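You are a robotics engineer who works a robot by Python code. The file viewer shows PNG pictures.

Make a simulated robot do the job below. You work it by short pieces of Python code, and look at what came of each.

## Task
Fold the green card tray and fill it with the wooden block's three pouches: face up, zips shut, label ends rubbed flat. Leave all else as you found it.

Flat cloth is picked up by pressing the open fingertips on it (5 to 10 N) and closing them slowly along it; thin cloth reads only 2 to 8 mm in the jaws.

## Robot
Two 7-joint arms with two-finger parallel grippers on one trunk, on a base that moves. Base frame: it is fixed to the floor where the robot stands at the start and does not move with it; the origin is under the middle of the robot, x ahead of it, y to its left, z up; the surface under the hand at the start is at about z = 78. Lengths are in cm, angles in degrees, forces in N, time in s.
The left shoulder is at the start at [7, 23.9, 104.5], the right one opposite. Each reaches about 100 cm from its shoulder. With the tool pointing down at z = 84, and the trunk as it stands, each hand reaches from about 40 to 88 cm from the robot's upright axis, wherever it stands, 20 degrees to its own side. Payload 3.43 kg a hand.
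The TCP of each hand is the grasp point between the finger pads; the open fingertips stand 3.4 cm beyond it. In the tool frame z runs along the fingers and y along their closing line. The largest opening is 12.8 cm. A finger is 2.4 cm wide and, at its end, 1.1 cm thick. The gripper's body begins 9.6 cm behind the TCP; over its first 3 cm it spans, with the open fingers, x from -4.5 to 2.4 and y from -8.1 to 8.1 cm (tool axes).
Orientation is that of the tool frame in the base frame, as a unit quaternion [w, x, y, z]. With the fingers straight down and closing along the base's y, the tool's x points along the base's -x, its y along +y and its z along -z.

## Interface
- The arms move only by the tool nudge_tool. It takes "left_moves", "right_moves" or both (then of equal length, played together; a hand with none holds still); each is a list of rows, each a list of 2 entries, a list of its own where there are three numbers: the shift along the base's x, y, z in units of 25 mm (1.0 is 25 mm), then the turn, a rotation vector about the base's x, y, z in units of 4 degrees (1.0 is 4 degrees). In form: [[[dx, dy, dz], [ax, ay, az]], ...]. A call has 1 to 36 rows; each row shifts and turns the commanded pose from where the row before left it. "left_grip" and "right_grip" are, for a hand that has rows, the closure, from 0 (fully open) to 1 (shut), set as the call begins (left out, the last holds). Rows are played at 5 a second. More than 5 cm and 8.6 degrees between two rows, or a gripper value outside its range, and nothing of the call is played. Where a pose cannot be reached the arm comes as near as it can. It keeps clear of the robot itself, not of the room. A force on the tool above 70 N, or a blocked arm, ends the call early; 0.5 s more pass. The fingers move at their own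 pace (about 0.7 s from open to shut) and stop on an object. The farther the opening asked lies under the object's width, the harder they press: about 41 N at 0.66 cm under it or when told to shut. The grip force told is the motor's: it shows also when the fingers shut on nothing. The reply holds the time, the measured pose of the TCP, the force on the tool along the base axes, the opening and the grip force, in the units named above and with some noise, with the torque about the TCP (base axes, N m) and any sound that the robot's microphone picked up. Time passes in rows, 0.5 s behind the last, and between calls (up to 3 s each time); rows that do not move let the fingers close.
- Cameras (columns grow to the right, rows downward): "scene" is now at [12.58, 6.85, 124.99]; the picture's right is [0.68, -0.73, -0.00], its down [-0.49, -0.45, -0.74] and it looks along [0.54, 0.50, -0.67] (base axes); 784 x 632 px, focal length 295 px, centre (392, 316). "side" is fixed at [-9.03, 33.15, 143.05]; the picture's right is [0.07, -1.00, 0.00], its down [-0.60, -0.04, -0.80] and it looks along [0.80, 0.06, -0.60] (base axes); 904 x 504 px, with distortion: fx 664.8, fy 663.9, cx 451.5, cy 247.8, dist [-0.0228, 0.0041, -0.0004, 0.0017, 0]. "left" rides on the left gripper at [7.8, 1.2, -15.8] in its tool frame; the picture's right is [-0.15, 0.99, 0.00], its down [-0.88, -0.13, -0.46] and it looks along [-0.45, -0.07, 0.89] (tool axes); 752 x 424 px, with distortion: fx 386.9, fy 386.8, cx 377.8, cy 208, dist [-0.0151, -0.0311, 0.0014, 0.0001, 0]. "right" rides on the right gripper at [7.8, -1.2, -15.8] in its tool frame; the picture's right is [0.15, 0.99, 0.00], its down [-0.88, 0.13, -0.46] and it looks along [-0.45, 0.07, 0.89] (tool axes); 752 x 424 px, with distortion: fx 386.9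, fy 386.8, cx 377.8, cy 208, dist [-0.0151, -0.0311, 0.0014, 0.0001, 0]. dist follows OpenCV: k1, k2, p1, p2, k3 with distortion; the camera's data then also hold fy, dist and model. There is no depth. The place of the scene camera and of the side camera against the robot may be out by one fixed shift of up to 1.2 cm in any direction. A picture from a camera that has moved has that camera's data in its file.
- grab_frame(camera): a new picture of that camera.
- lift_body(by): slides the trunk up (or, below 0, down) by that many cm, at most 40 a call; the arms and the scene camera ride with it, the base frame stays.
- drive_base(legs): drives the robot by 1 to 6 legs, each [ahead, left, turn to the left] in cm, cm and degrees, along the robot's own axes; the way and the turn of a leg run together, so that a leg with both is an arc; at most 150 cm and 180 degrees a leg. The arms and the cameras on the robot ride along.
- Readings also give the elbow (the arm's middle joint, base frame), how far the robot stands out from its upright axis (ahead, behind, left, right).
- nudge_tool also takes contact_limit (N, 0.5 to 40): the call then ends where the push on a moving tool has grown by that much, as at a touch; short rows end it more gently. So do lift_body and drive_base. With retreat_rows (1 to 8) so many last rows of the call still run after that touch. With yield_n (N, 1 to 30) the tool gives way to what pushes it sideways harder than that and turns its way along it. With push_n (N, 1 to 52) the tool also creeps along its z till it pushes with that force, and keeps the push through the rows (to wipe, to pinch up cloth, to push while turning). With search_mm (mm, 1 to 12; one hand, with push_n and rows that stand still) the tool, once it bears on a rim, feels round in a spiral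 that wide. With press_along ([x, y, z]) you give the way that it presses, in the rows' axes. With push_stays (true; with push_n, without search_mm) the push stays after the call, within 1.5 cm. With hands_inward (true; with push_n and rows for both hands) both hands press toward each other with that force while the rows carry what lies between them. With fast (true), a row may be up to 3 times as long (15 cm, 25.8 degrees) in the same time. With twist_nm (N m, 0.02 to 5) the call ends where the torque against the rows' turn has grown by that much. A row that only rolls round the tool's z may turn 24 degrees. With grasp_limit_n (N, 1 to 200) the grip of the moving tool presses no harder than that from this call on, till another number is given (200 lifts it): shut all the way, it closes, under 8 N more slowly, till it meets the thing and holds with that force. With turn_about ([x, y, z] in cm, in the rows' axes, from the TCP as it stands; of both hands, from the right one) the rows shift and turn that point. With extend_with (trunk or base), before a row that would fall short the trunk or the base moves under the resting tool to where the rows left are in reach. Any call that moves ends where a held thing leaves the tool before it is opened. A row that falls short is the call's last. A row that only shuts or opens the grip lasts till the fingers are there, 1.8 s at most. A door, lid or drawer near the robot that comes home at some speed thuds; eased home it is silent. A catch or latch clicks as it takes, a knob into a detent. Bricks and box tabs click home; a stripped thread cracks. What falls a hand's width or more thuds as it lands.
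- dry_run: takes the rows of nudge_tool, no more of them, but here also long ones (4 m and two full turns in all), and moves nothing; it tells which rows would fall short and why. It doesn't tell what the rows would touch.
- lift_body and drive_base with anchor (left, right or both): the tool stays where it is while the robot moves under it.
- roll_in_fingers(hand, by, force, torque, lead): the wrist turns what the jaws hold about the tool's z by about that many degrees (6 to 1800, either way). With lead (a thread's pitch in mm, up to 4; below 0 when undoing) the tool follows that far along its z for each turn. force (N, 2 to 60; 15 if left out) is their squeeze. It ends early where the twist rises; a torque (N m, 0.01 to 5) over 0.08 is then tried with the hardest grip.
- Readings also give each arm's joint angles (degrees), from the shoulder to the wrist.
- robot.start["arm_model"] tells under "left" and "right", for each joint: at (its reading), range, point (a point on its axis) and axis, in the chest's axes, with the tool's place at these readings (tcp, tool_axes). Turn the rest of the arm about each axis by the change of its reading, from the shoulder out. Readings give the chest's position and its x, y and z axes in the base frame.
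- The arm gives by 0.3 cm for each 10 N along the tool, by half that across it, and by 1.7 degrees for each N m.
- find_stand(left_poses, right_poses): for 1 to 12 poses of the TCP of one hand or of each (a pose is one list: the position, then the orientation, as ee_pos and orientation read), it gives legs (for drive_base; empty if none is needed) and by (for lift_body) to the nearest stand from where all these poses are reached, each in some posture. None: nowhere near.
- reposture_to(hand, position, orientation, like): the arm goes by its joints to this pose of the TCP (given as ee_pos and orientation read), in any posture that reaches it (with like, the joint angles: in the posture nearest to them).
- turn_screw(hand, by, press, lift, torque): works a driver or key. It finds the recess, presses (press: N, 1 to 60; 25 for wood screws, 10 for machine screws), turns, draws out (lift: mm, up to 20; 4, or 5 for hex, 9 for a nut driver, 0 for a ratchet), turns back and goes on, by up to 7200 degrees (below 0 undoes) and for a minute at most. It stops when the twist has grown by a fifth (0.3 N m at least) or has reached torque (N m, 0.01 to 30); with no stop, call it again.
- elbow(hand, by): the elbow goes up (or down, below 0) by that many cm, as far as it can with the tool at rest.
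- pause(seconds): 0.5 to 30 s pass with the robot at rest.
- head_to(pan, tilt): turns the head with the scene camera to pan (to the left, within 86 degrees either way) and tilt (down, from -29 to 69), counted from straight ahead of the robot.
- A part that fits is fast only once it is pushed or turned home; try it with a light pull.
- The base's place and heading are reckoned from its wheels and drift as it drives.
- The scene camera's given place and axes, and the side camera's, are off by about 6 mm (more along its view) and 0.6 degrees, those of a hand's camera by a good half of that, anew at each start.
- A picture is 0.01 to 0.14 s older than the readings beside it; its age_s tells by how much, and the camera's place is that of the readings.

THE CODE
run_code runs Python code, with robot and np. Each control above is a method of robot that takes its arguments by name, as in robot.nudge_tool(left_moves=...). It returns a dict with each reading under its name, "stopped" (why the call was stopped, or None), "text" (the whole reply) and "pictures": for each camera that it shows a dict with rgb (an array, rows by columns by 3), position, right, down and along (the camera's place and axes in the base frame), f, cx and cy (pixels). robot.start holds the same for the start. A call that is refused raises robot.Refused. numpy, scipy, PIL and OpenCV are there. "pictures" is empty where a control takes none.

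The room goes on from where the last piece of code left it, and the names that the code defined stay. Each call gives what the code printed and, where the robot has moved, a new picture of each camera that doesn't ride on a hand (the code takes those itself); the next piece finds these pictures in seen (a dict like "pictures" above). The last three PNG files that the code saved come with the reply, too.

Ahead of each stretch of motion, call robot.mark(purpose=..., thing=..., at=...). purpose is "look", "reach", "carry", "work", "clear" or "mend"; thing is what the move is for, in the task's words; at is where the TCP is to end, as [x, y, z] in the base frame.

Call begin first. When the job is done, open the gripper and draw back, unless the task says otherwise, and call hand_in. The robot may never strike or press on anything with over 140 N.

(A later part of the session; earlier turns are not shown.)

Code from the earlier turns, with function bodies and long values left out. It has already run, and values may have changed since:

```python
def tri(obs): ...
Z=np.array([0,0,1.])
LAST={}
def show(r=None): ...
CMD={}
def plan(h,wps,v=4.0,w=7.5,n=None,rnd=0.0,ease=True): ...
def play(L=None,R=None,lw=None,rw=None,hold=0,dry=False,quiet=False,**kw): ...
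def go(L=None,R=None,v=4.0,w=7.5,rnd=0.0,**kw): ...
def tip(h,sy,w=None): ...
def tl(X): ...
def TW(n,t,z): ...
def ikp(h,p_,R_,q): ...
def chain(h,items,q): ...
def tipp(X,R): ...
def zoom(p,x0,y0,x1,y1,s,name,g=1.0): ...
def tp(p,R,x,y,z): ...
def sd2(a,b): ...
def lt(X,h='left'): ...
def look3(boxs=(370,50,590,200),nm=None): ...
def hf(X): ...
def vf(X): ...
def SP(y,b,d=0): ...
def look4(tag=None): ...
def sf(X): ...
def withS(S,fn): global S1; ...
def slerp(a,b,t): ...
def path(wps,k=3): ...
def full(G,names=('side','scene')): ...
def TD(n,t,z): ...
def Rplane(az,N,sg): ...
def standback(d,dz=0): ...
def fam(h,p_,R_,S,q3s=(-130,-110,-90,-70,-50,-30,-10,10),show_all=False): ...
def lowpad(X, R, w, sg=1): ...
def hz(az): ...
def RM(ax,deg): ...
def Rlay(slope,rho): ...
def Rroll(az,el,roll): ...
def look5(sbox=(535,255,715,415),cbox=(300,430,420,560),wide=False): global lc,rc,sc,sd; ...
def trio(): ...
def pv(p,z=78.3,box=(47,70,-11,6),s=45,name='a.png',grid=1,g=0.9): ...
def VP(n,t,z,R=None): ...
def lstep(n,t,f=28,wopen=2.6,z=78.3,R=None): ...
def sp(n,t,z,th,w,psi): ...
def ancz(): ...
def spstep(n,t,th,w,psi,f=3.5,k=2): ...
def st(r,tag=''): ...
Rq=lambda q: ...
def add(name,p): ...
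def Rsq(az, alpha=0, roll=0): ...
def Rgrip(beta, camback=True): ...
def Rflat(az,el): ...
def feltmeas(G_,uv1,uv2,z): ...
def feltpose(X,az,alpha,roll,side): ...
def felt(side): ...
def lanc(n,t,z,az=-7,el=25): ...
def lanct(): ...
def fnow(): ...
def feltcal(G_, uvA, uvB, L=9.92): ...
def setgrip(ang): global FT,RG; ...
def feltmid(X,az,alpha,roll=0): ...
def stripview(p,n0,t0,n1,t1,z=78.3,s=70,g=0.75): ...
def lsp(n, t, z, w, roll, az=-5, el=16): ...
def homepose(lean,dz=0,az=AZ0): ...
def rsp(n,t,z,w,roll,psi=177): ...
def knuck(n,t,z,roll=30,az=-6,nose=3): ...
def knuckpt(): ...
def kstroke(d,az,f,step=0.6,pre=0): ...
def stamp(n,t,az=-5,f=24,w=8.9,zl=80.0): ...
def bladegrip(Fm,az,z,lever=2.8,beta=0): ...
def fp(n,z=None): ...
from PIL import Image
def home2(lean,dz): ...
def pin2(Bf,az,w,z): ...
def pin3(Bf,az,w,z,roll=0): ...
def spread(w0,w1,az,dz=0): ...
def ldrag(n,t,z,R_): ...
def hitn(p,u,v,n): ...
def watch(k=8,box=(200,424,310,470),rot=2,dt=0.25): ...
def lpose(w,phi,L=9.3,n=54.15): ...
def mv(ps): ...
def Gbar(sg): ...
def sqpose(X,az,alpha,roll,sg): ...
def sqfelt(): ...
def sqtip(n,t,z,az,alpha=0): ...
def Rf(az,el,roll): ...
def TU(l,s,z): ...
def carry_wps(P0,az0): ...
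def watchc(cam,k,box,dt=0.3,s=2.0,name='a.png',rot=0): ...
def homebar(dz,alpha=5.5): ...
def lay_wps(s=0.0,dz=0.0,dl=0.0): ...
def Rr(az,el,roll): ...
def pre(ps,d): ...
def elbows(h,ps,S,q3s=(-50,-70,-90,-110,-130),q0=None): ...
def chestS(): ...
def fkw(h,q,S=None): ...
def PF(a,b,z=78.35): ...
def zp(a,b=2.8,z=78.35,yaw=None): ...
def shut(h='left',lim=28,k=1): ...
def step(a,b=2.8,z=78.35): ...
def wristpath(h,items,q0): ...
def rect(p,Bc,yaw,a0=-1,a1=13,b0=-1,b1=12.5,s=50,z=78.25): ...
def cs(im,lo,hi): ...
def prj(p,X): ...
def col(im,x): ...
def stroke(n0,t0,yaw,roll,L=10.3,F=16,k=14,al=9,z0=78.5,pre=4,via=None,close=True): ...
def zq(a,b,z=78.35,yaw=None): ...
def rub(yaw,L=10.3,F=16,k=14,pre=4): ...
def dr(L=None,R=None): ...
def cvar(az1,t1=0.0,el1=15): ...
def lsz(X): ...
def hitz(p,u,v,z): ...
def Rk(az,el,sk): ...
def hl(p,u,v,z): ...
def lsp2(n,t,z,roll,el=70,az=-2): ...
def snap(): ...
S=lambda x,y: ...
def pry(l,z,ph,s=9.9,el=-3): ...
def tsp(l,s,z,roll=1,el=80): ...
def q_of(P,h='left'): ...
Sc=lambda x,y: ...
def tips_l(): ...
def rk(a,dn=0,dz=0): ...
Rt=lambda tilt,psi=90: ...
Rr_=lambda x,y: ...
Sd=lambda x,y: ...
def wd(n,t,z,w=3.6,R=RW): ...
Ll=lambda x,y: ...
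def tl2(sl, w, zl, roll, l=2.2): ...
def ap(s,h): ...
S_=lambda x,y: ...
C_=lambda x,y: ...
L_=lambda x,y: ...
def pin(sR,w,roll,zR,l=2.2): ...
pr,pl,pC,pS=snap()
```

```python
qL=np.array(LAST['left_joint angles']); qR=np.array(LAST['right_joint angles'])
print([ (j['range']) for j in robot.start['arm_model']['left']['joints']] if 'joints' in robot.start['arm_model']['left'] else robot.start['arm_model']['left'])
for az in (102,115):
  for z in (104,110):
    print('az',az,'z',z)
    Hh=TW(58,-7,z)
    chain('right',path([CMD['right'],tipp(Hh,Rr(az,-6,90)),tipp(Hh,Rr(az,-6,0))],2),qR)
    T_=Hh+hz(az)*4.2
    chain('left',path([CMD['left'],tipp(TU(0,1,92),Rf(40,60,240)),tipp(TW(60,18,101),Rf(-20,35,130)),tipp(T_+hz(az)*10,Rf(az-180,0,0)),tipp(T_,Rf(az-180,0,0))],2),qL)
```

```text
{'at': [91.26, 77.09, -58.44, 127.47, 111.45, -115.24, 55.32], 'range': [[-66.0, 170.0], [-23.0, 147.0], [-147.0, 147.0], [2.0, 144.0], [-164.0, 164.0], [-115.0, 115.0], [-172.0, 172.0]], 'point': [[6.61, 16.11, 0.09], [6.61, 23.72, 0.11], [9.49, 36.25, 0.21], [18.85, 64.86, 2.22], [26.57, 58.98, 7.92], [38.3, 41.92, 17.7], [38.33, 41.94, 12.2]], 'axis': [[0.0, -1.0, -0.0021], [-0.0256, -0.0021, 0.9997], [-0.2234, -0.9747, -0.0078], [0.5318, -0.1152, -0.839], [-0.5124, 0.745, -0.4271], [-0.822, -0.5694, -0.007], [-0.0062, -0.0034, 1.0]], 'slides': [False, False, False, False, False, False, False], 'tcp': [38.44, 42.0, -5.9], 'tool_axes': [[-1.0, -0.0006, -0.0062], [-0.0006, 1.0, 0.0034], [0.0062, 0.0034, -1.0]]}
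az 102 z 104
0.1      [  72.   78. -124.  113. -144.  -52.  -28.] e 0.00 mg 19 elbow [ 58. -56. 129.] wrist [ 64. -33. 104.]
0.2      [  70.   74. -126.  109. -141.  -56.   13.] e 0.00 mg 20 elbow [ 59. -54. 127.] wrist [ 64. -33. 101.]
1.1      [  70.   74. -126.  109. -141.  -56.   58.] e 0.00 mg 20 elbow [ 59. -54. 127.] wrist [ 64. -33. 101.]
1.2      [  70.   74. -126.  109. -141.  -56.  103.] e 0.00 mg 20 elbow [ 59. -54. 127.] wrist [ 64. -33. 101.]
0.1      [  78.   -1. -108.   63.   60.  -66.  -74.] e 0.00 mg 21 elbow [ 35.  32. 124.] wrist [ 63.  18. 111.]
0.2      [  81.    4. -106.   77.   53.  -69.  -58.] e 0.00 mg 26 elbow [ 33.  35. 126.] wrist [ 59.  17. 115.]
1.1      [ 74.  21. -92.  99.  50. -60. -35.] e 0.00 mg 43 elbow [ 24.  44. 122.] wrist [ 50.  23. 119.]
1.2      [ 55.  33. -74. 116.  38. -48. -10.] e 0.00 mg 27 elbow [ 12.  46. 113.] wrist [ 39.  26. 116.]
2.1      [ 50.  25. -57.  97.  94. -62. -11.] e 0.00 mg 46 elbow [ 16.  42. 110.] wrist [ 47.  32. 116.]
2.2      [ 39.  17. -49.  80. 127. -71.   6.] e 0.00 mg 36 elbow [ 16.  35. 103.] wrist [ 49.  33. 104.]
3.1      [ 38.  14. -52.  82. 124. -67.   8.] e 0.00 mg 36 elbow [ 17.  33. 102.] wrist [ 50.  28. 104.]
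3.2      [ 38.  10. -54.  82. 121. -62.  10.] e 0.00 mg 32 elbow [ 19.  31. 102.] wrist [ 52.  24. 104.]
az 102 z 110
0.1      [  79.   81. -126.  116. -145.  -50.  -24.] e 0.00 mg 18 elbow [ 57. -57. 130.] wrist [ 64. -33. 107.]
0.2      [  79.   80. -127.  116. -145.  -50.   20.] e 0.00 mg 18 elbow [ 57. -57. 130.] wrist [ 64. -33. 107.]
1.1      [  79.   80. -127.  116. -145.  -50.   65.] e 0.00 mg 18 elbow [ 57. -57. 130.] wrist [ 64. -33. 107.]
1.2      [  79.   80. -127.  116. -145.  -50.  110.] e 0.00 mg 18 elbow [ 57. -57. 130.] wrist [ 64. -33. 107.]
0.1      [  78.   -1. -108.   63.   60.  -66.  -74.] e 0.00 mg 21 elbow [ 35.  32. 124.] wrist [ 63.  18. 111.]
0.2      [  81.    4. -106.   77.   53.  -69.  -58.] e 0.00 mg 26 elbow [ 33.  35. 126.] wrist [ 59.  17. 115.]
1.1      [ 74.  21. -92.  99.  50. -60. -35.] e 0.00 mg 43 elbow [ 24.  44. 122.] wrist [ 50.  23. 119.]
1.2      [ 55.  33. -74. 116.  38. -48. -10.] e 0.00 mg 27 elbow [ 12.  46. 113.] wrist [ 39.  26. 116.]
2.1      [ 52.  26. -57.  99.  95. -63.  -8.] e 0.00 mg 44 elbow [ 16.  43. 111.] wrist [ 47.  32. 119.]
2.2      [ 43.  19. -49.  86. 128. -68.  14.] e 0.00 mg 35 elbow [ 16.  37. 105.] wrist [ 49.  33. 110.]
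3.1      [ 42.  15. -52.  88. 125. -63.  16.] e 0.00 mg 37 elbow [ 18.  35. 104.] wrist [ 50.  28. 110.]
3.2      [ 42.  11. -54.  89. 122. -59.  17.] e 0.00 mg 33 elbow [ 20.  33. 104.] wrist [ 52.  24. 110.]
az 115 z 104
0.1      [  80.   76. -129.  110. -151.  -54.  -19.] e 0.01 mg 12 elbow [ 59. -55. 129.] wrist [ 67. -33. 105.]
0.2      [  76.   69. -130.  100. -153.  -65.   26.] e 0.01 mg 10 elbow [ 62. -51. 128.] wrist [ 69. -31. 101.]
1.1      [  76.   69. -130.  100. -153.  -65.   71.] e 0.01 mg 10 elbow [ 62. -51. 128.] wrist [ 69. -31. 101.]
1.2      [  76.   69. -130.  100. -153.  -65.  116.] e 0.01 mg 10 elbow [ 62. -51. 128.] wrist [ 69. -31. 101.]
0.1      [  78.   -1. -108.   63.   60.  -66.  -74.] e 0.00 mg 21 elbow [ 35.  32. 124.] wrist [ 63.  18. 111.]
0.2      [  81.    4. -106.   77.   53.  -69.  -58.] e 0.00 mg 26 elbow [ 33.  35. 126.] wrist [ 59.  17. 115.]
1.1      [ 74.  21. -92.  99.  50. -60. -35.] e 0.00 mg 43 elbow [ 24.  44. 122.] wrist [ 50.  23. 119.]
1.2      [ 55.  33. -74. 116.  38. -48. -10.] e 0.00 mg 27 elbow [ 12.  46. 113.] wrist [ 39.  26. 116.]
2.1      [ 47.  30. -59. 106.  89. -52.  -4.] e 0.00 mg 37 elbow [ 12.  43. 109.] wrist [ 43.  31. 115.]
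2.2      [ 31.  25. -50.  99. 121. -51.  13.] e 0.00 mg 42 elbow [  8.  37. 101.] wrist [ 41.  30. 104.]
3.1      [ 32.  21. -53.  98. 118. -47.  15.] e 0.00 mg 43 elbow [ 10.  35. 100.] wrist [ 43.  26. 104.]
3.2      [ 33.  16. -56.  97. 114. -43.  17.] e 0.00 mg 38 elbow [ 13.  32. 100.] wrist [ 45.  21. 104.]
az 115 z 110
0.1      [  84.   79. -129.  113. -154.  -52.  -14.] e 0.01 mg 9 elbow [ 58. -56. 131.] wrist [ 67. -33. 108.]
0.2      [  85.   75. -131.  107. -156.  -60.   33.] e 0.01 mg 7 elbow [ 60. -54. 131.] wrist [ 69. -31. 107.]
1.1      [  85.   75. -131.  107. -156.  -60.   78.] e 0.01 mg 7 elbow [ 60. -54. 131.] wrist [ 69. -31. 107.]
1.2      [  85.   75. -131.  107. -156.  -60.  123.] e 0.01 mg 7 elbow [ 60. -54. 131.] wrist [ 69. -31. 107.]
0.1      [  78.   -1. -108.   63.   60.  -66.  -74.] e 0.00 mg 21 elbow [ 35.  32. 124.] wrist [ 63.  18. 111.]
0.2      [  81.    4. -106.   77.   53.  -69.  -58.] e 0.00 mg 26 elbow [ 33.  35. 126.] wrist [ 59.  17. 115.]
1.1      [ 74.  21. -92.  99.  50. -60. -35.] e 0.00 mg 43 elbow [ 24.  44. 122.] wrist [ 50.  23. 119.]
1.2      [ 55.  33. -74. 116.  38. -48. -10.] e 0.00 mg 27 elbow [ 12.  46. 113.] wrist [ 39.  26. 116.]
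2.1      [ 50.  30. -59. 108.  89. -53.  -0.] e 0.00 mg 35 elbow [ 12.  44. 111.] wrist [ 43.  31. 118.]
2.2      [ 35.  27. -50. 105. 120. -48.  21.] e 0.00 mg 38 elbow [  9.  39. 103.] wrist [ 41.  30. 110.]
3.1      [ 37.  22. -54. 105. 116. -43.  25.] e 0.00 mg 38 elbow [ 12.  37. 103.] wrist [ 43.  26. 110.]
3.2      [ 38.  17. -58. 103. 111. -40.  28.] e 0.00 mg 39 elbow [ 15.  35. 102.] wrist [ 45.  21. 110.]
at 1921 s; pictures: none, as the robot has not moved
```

```python
Hh=TW(58,-7,107)
RWp=[tipp(TW(58,-7,108),Rr(98,30,175)),tipp(TW(58,-7,107),Rr(97,38,120)),tipp(TW(58,-7,107),Rr(97,38,60)),tipp(TW(58,-7,107),Rr(99,22,5)),tipp(Hh,Rr(102,-6,0))]
LWp=[tipp(TU(1,1,92),Rf(52,66,260)),tipp(TW(61,20,98),Rf(10,55,190)),tipp(TW(58,17,103),Rf(-40,28,90)),tipp(Hh+hz(102)*17+TD(0,0,-1),Rf(-78,2,0))]
print(dr(L=LWp,R=RWp))
chain('right',path([CMD['right']]+RWp,1),qR); chain('left',path([CMD['left']]+LWp,1),qL);
print(len(plan('left',LWp,3.0,7.5,None,1.0)),len(plan('right',RWp,3.0,7.5,None,1.0)))
```

```text
right hand would fall short: row 1, 2, 3, 4 (row 1: joint 3, 5 at its end (1 is at the shoulder); short by 0.2 cm and 16.0 degrees; another posture of the arm reaches the last pose; with extend_with the robot looks for a place from which the rows are in reach)
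0.1      [ 110.   82. -146.  134. -163.   -2.  -39.] e 4.79 mg 0 elbow [ 57. -58. 134.] wrist [ 59. -29. 118.]
1.1      [ 105.   86. -126.  135.  -82.   25.  -58.] e 0.01 mg 8 elbow [ 55. -60. 133.] wrist [ 61. -28. 124.]
2.1      [ 105.   86. -126.  135.  -82.   25.    2.] e 0.01 mg 8 elbow [ 55. -60. 133.] wrist [ 61. -28. 124.]
3.1      [  92.   88. -125.  128.  -17.   18.  -17.] e 0.00 mg 15 elbow [ 54. -61. 132.] wrist [ 62. -32. 117.]
4.1      [  66.   79. -116.  113.   34.   51.  -71.] e 0.00 mg 30 elbow [ 57. -57. 128.] wrist [ 64. -33. 104.]
0.1      [  82.   -0. -107.   67.   65.  -71.  -76.] e 0.00 mg 22 elbow [ 35.  32. 127.] wrist [ 64.  18. 117.]
1.1      [ 72.  20. -91. 110.  40. -76. -30.] e 0.00 mg 33 elbow [ 24.  43. 122.] wrist [ 46.  17. 120.]
2.1      [ 50.  36. -65. 110.  75. -39. -17.] e 0.00 mg 33 elbow [  9.  46. 112.] wrist [ 40.  32. 116.]
3.1      [ 44.  21. -53.  82. 132. -69.   7.] e 0.00 mg 31 elbow [ 15.  39. 106.] wrist [ 49.  36. 107.]
32 32
at 1925 s; pictures: scene, side
```

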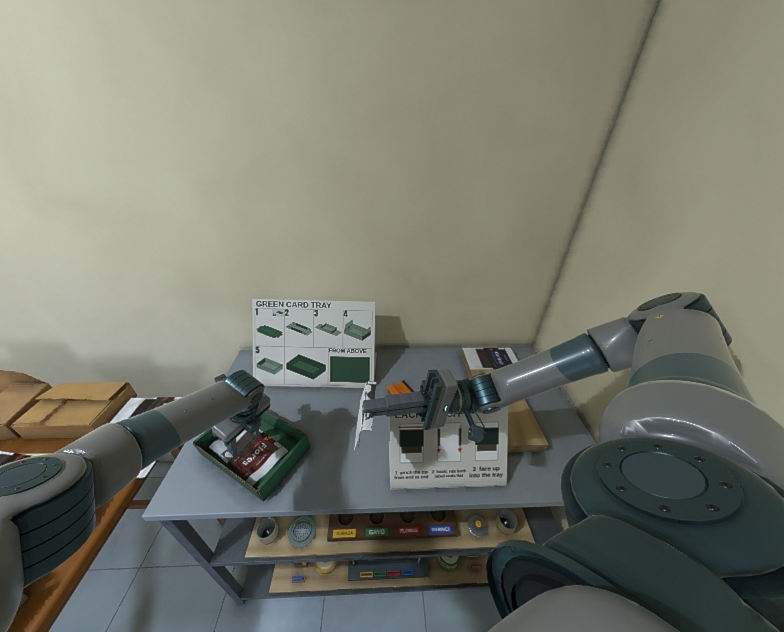

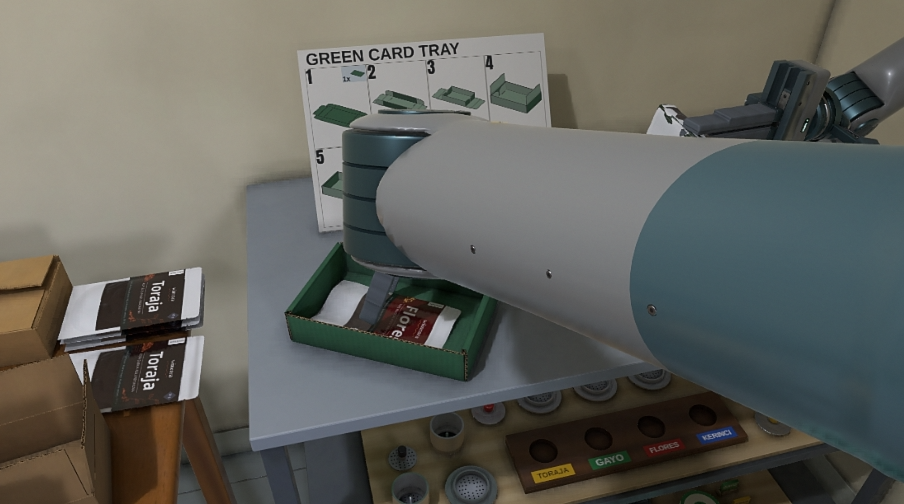

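```python
AZ=88
Hh=TW(57,-7,105)
RWp=[tipp(TW(58,-7,108),Rr(78,10,178)),tipp(TW(58,-7,106),Rr(62,33,160)),tipp(TW(58,-7,105),Rr(60,36,100)),tipp(TW(58,-7,105),Rr(62,34,40)),tipp(TW(58,-7,105),Rr(72,18,3)),tipp(Hh,Rr(AZ,-6,0))]
LWp=[tipp(TU(1,1,92),Rf(52,66,260)),tipp(TW(61,20,98),Rf(5,55,185)),tipp(TW(60,17,102),Rf(-50,28,85)),tipp(Hh+hz(AZ)*17+TD(0,0,-1),Rf(AZ-180,2,0))]
print(dr(L=LWp,R=RWp))
chain('right',path([CMD['right']]+RWp,1),qR); chain('left',path([CMD['left']]+LWp+[tipp(Hh+hz(AZ)*4,Rf(AZ-180,0,0))],1),qL);
print(len(plan('left',LWp,3.0,7.5,None,1.0)),len(plan('right',RWp,3.0,7.5,None,1.0)))
```

```text
right hand would fall short: row 2, 3, 4, 5 (row 2: joint 4 at its end (1 is at the shoulder); short by 0.8 cm and 23.0 degrees; another posture of the arm reaches the last pose; with extend_with the robot looks for a place from which the rows are in reach)
0.1      [  60.   89. -108.  138.  -86.  -25. -126.] e 0.02 mg 5 elbow [ 53. -62. 131.] wrist [ 52. -33. 113.]
1.1      [  92.   84. -130.  143.   -7.  -30. -167.] e 5.36 mg 0 elbow [ 56. -59. 132.] wrist [ 53. -28. 118.]
2.1      [  41.   83.  -74.  143.   12.  -35. -124.] e 5.67 mg 0 elbow [ 55. -59. 128.] wrist [ 53. -27. 118.]
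3.1      [  6.  81. -38. 143.  14. -32. -72.] e 5.01 mg 0 elbow [ 53. -61. 125.] wrist [ 53. -28. 117.]
4.1      [-33.  66.  -0. 142.  18. -17. -59.] e 0.02 mg 1 elbow [ 43. -64. 117.] wrist [ 50. -31. 113.]
5.1      [-24.  64. -14. 121.  10.  30. -55.] e 0.00 mg 22 elbow [ 43. -63. 115.] wrist [ 56. -34. 102.]
0.1      [  82.   -0. -107.   67.   65.  -71.  -76.] e 0.00 mg 22 elbow [ 35.  32. 127.] wrist [ 64.  18. 117.]
1.1      [ 72.  22. -89. 110.  41. -72. -32.] e 0.00 mg 33 elbow [ 23.  44. 121.] wrist [ 46.  19. 120.]
2.1      [ 48.  29. -56.  98.  91. -50. -36.] e 0.00 mg 45 elbow [ 12.  43. 109.] wrist [ 45.  35. 115.]
3.1      [ 52.   8. -53.  53. 131. -94.  -3.] e 0.00 mg 20 elbow [ 25.  34. 109.] wrist [ 59.  37. 105.]
4.1      [ 46.   4. -56.  67. 128. -79.   4.] e 0.00 mg 26 elbow [ 25.  29. 105.] wrist [ 58.  24. 105.]
31 34
at 1928 s; pictures: scene, side
```

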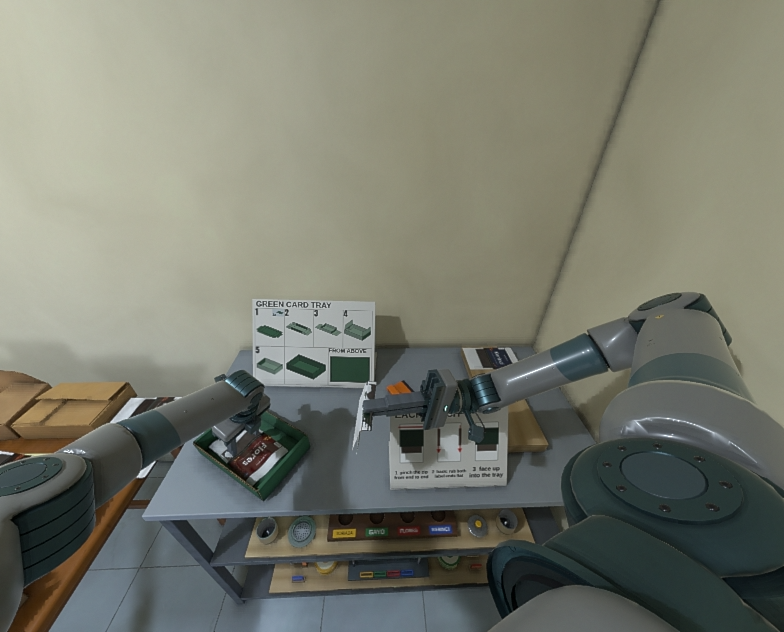

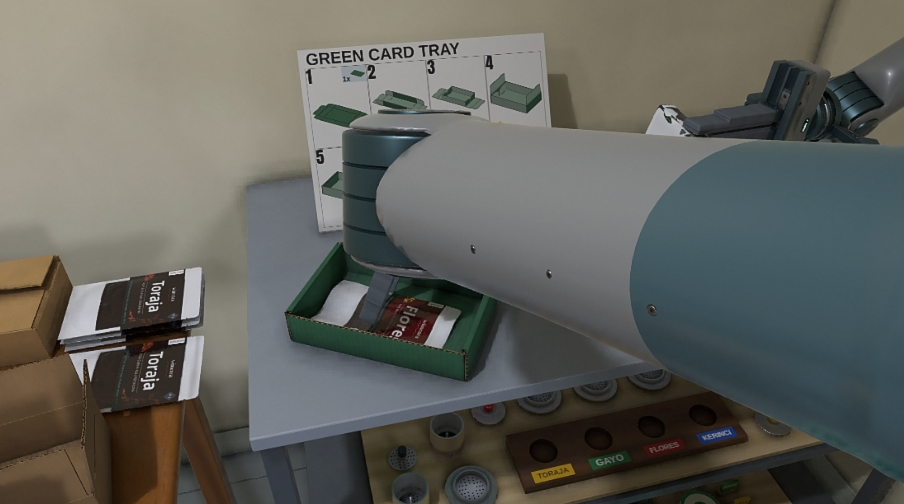

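```python
def margin(h,wps,q,k=3):
    mgm=99;em=0;dq=0
    for nm,p_,R_ in path([CMD[h]]+wps,k):
        q2,e,mg,el,wr=ikp(h,p_,R_,q); dq=max(dq,np.abs(q2-q)[:6].max()); q=q2; mgm=min(mgm,mg); em=max(em,e)
    return round(mgm),round(em,2),round(dq),q.round(0)
for n_,t_,az in [(66,-2,70),(70,-2,60),(70,-5,50),(74,-5,55),(66,2,80),(72,0,70)]:
    X_=TW(n_,t_,105)
    W_=[tipp((X_+TW(58,-7,110))/2,Rr(az+10,4,178)),tipp(X_,Rr(az,28,160)),tipp(X_,Rr(az,32,100)),tipp(X_,Rr(az,30,40)),tipp((X_+TW(58,-5,105))/2,Rr(az+10,8,3)),tipp(TW(58,-5,105),Rr(98,-6,0))]
    print(n_,t_,az,margin('right',W_,qR))
```

```text
66 -2 70 (7, np.float64(0.03), 50, array([-15.,  57., -12., 113., -19.,  40., -23.]))
70 -2 60 (8, np.float64(0.01), 32, array([  51.,   76., -102.,  113., -142.,  -47.,  103.]))
70 -5 50 (2, np.float64(0.01), 32, array([  60.,   76., -112.,  113., -138.,  -49.,  100.]))
74 -5 55 (10, np.float64(0.01), 30, array([  56.,   76., -108.,  113., -140.,  -48.,  101.]))
66 2 80 (13, np.float64(0.02), 49, array([ 42.,  77., -91., 113.,  35.,  45., -74.]))
72 0 70 (15, np.float64(0.02), 38, array([ -4.,  69., -33., 113.,   7.,  38., -48.]))
at 1928 s; pictures: none, as the robot has not moved
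```

```python
AZ=102
Hh=TW(59,-5,105)
RWp=[tipp(TW(60,-5,106),Rr(100,13,165)),tipp(TW(60,-5,104),Rr(100,15,90)),tipp(TW(60,-5,104),Rr(100,14,10)),tipp(Hh,Rr(AZ,-4,0))]
LWp=[tipp(TU(1,1,92),Rf(52,66,260)),tipp(TW(61,21,98),Rf(10,55,190)),tipp(TW(58,19,102),Rf(-40,28,90)),tipp(Hh+hz(AZ)*17+TD(0,0,-1),Rf(AZ-180,2,0))]
print(margin('right',RWp,qR),margin('left',LWp,qL))
t_=dr(L=LWp,R=RWp); print(t_)
if 'short' not in t_:
    robot.mark(purpose='reach',thing='Gayo pouch',at=LWp[-1][0].tolist())
    r=go(L=LWp,R=RWp,v=3.0,w=7.5,rnd=1.0,hold=2)
    pr,pl,pC,pS=snap()
    Image.fromarray(pl['rgb']).resize((1504,848),Image.LANCZOS).save('a.png')
    Image.fromarray(pr['rgb']).resize((1504,848),Image.LANCZOS).save('b.png')
```

```text
(7, np.float64(0.03), 21, array([  74.,   74., -126.,  110., -141.,  -51.,  106.])) (18, np.float64(0.0), 23, array([ 45.,  21., -55.,  75., 134., -72.,   2.]))
every row is in reach
t 1938.7 stopped None
  left [47.37, 30.95, 104.03] [0.175, -0.188, 0.699, -0.668] F [-0.3, -0.7, -1.2] T [0.02, -0.01, -0.05] w 5.98 g 0.0 q [ 50.  24. -66.  77. 143. -67.  -3.] el [  2.  45. 110.]
  right [59.58, 10.22, 104.68] [0.706, -0.66, -0.176, 0.188] F [0.2, 0.0, 0.0] T [0.03, -0.01, 0.03] w 0.19 g 6.5 q [  73.   74. -126.  110. -141.  -52.  104.] el [ 73. -33. 129.]
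  > left joints allow a turn about the tool's z of: [180.0, -190.0]
  > right joints allow a turn about the tool's z of: [70.0, -290.0]
  > stops so far: 1, the hardest at 103 N
at 1939 s; pictures: scene, side, a.png, b.png
```

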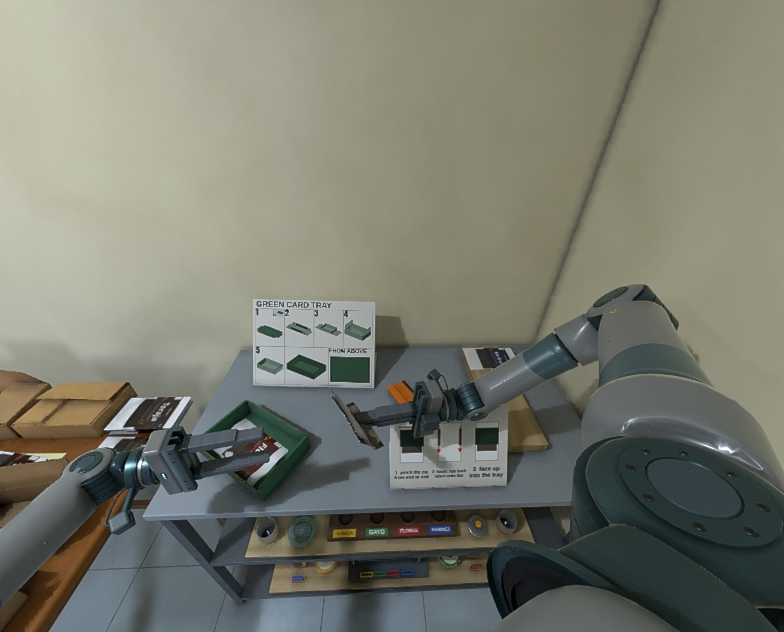

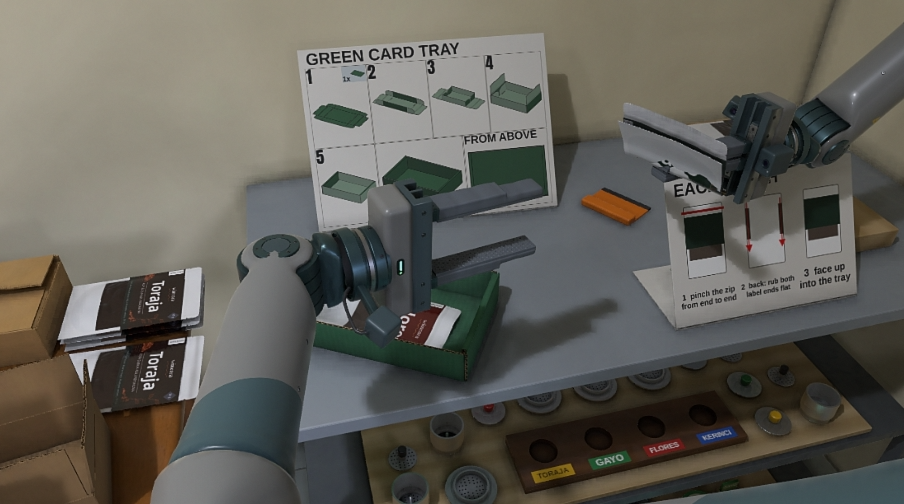

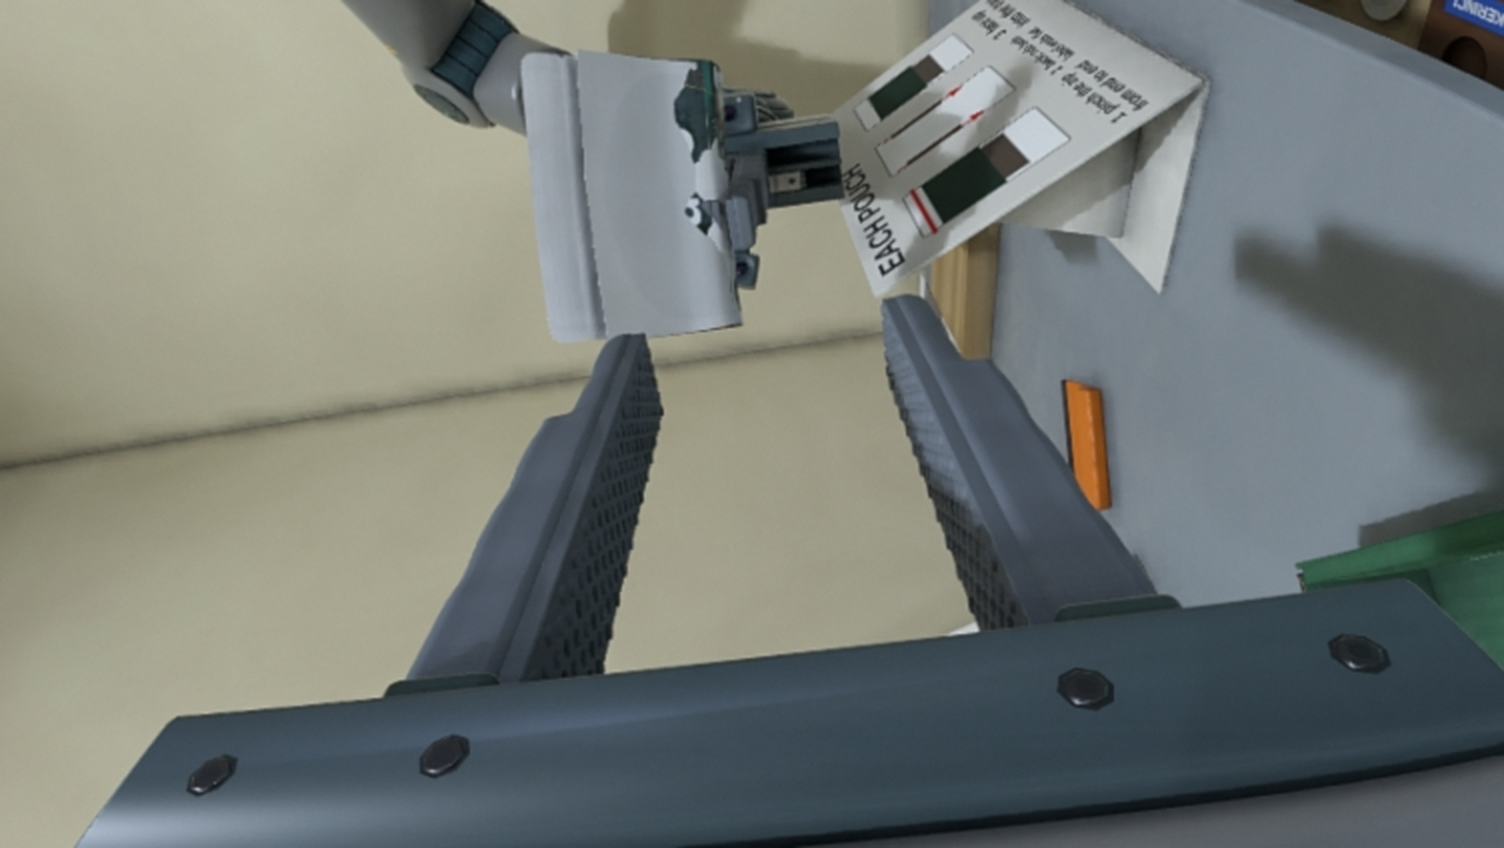

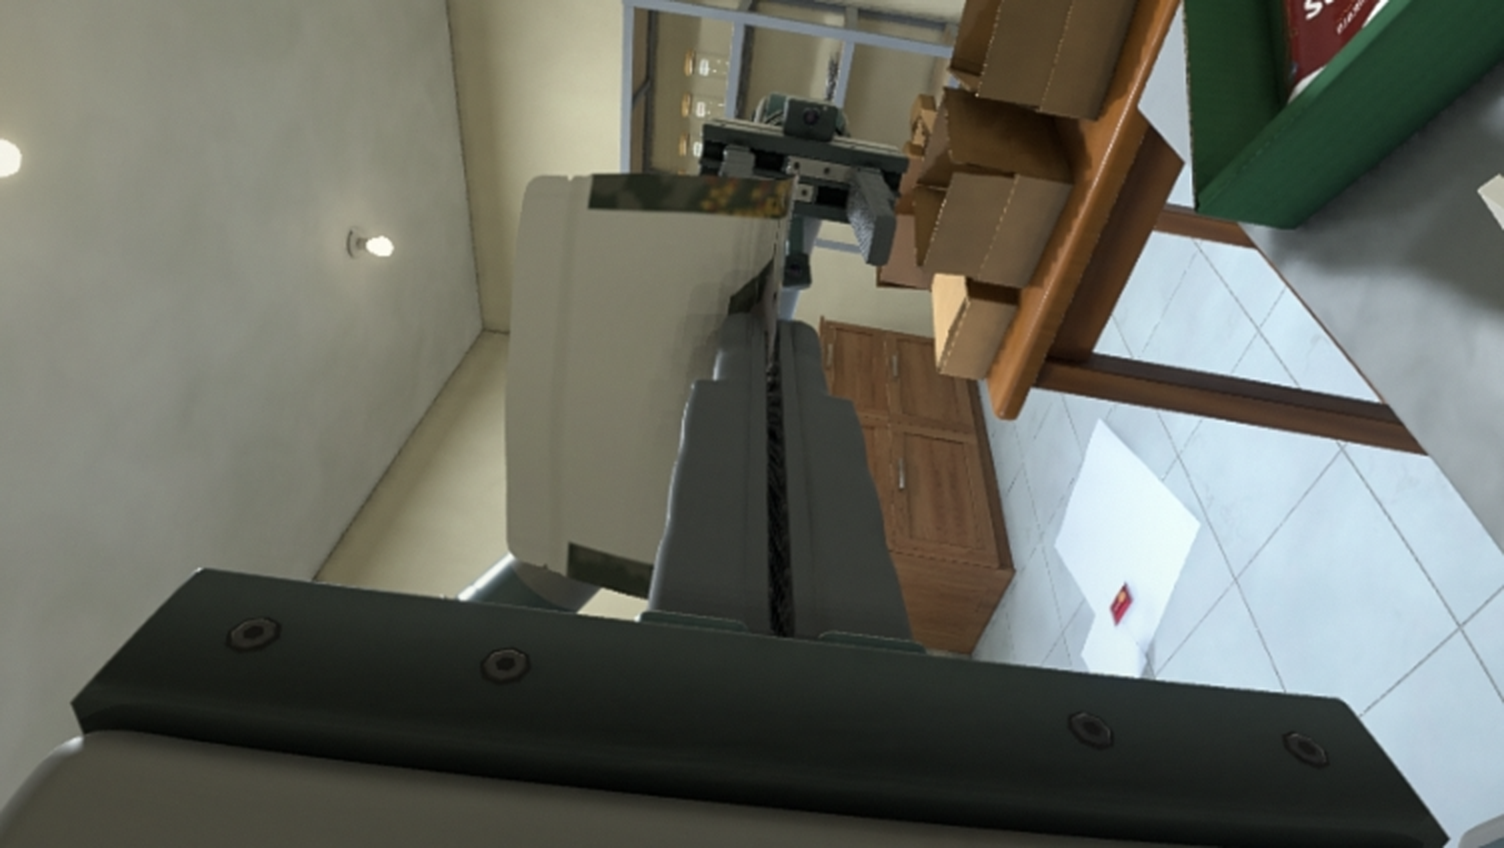

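```python
L_=lambda x,y:(pl,x/2,y/2); R_=lambda x,y:(pr,x/2,y/2)
def hh(X): 
    d=X-Hh; return np.array([d@hz(AZ),d@hz(AZ-90),d[2]]).round(2)
for nm,o in [('zip far',[L_(551,341),R_(526,177)]),('zip near',[L_(521,54),R_(508,556)]),('bend far',[L_(741,326),R_(792,178)])]:
    X_,e=tri(o); print(nm,hh(X_),e)
zoom(pS,600,80,780,220,6,'a.png',1.0)
zoom(pC,320,375,420,460,10,'b.png',1.0)
zoom(pl,240,10,420,190,5,'c.png',1.0)
```

```text
zip far [4.56 2.92 8.16] [0.01, 0.01]
zip near [ 0.31 -8.3   7.26] [0.15, 0.15]
bend far [1.57 4.63 0.03] [0.06, 0.06]
at 1939 s; pictures: a.png, b.png, c.png
```

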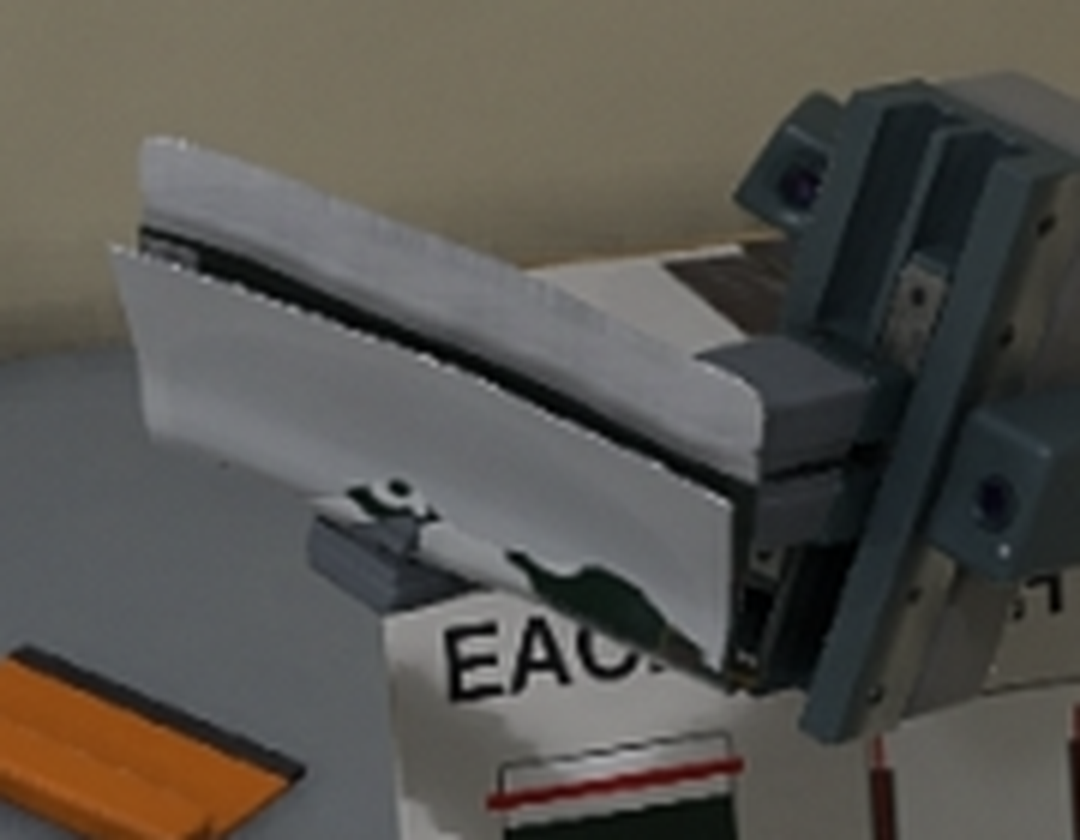

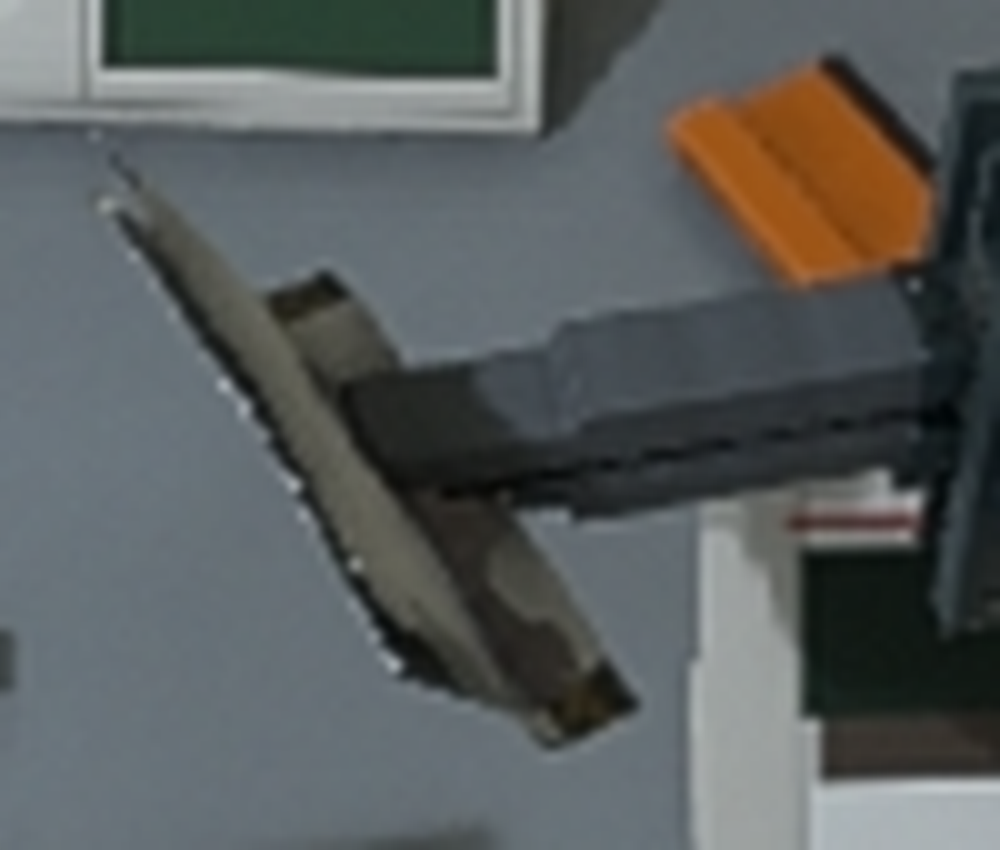

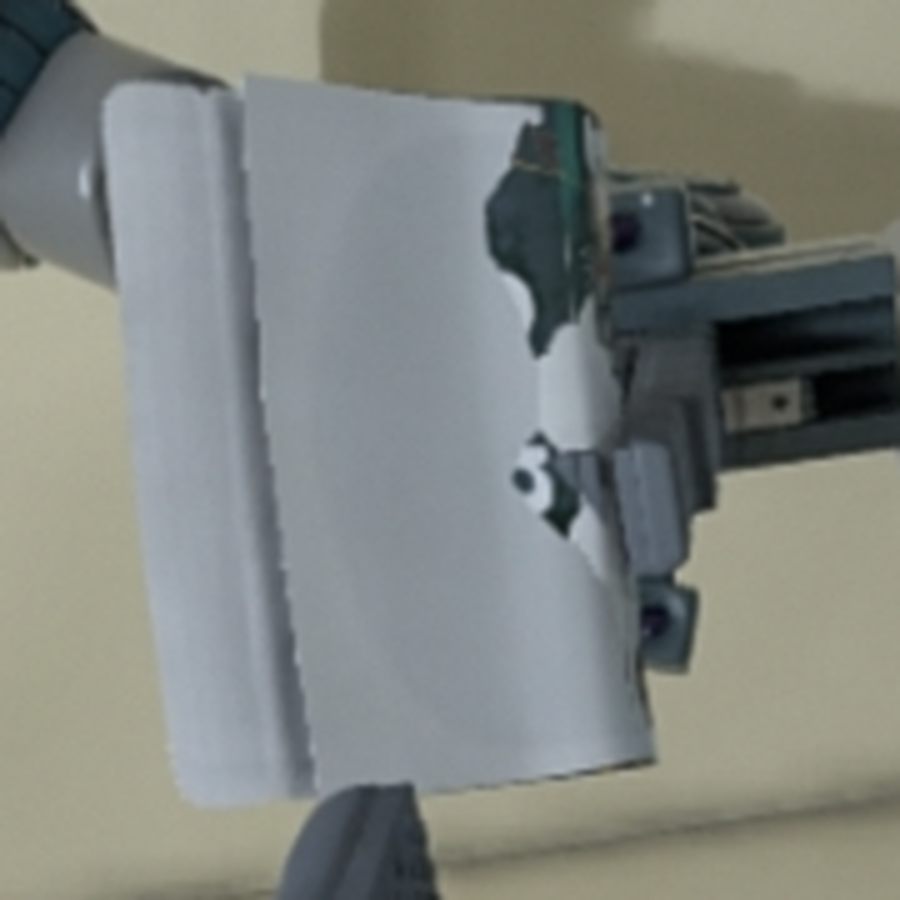

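```python
Cg=Hh+hz(AZ)*(-0.55)+hz(AZ-90)*(-0.97)+Z*(-0.2); A1=122.7
def up_(a,z,el,w=6.0,b=0):
    e=np.radians(el); return tipp(Cg+hz(A1)*(a+w/2*np.sin(e))+Z*(z-w/2*np.cos(e))+hz(A1-90)*b,Rf(A1-180,el,0))
W1=[up_(8,11.5,30),up_(1.3,8.0,35)]
W2=[up_(3.5,5.5,30),up_(4.6,3.3,20),up_(4.9,1.0,8),up_(4.6,-1.1,-3)]
qL=np.array(LAST['left_joint angles']); print(margin('left',W1+W2,qL)); t_=dr(L=W1+W2); print(t_)
if 'short' not in t_:
    robot.mark(purpose='reach',thing='Gayo pouch',at=W1[-1][0].tolist())
    r=go(L=W1,v=2.2,w=6,rnd=1.5,hold=1,quiet=True)
    pr,pl,pC,pS=snap()
    Image.fromarray(pl['rgb']).resize((1128,636),Image.LANCZOS).save('a.png')
    Image.fromarray(pr['rgb']).resize((1128,636),Image.LANCZOS).save('b.png')
```

```text
(22, np.float64(0.0), 37, array([ 28.,  19., -59.,  97., 120., -34.,   7.]))
every row is in reach
at 1943 s; pictures: scene, side, a.png, b.png
```

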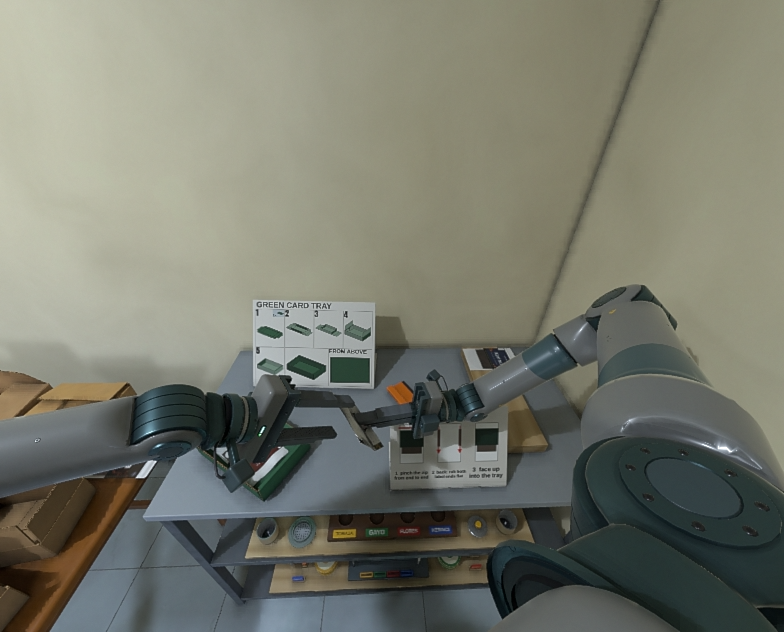

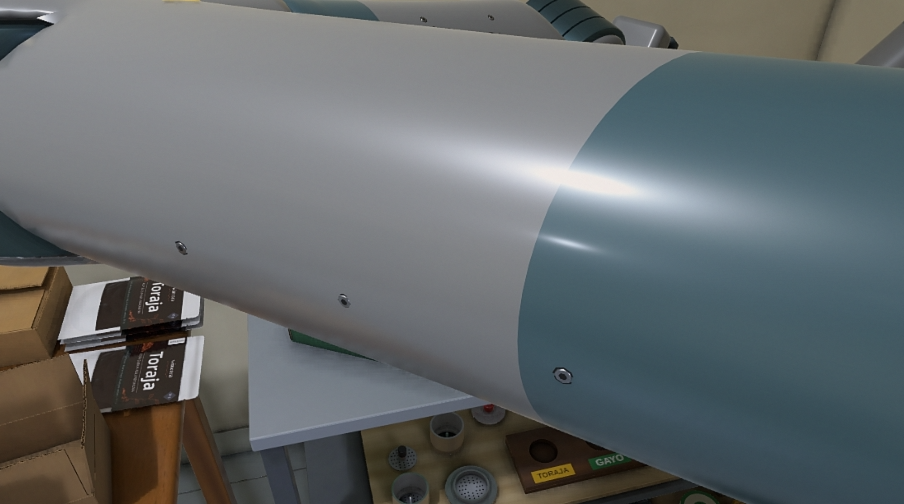

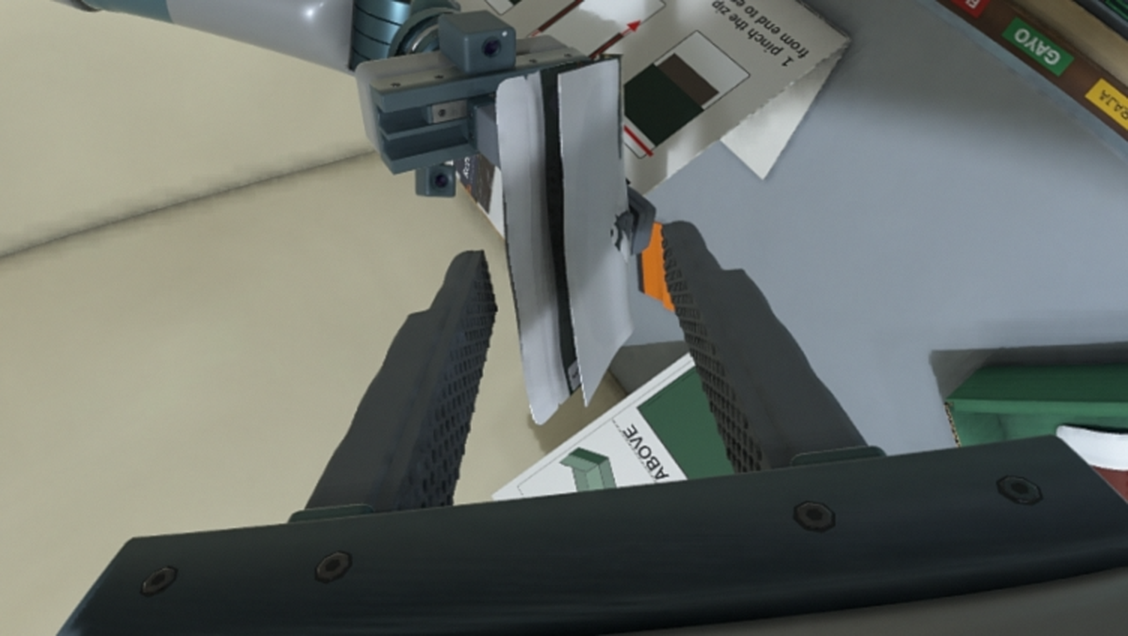

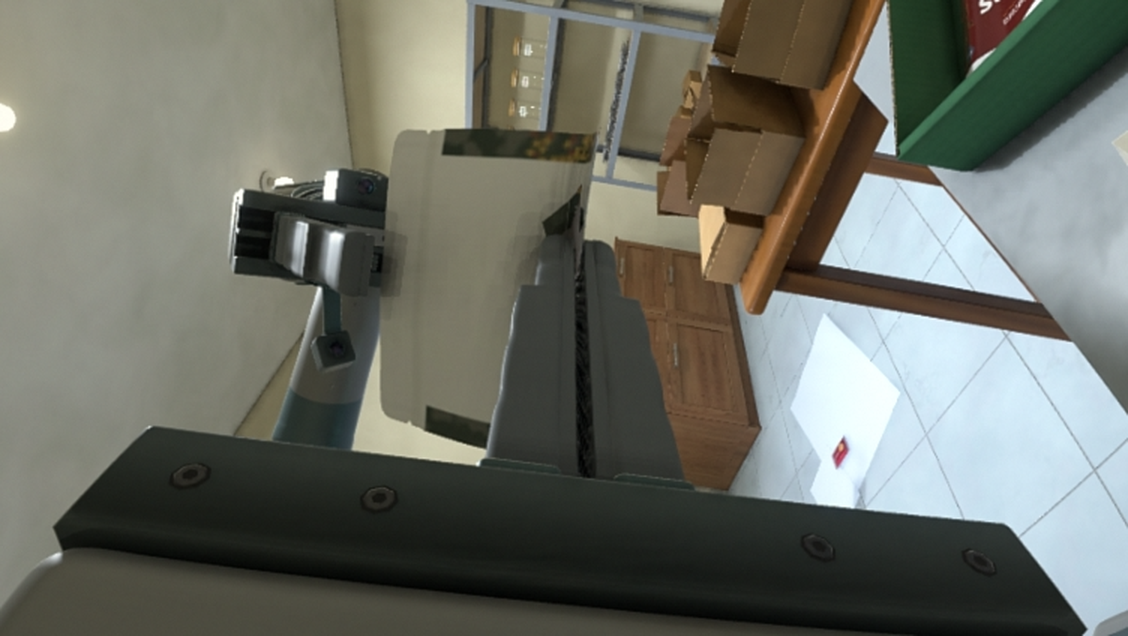

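```python
robot.mark(purpose='work',thing='Gayo pouch',at=W2[-1][0].tolist())
r=go(L=W2,v=0.9,w=3,rnd=0.5,hold=2,quiet=True); print(r['stopped'],r['left_contact_force'],r['right_contact_force'])
pr,pl,pC,pS=snap()
Image.fromarray(pl['rgb']).resize((1128,636),Image.LANCZOS).save('a.png')
Image.fromarray(pr['rgb']).resize((1128,636),Image.LANCZOS).save('b.png')
zoom(pS,520,80,780,260,4,'c.png',1.0)
```

```text
None [-0.1, -0.9, 0.1] [-0.2, -0.1, -0.5]
at 1949 s; pictures: scene, side, a.png, b.png, c.png
```

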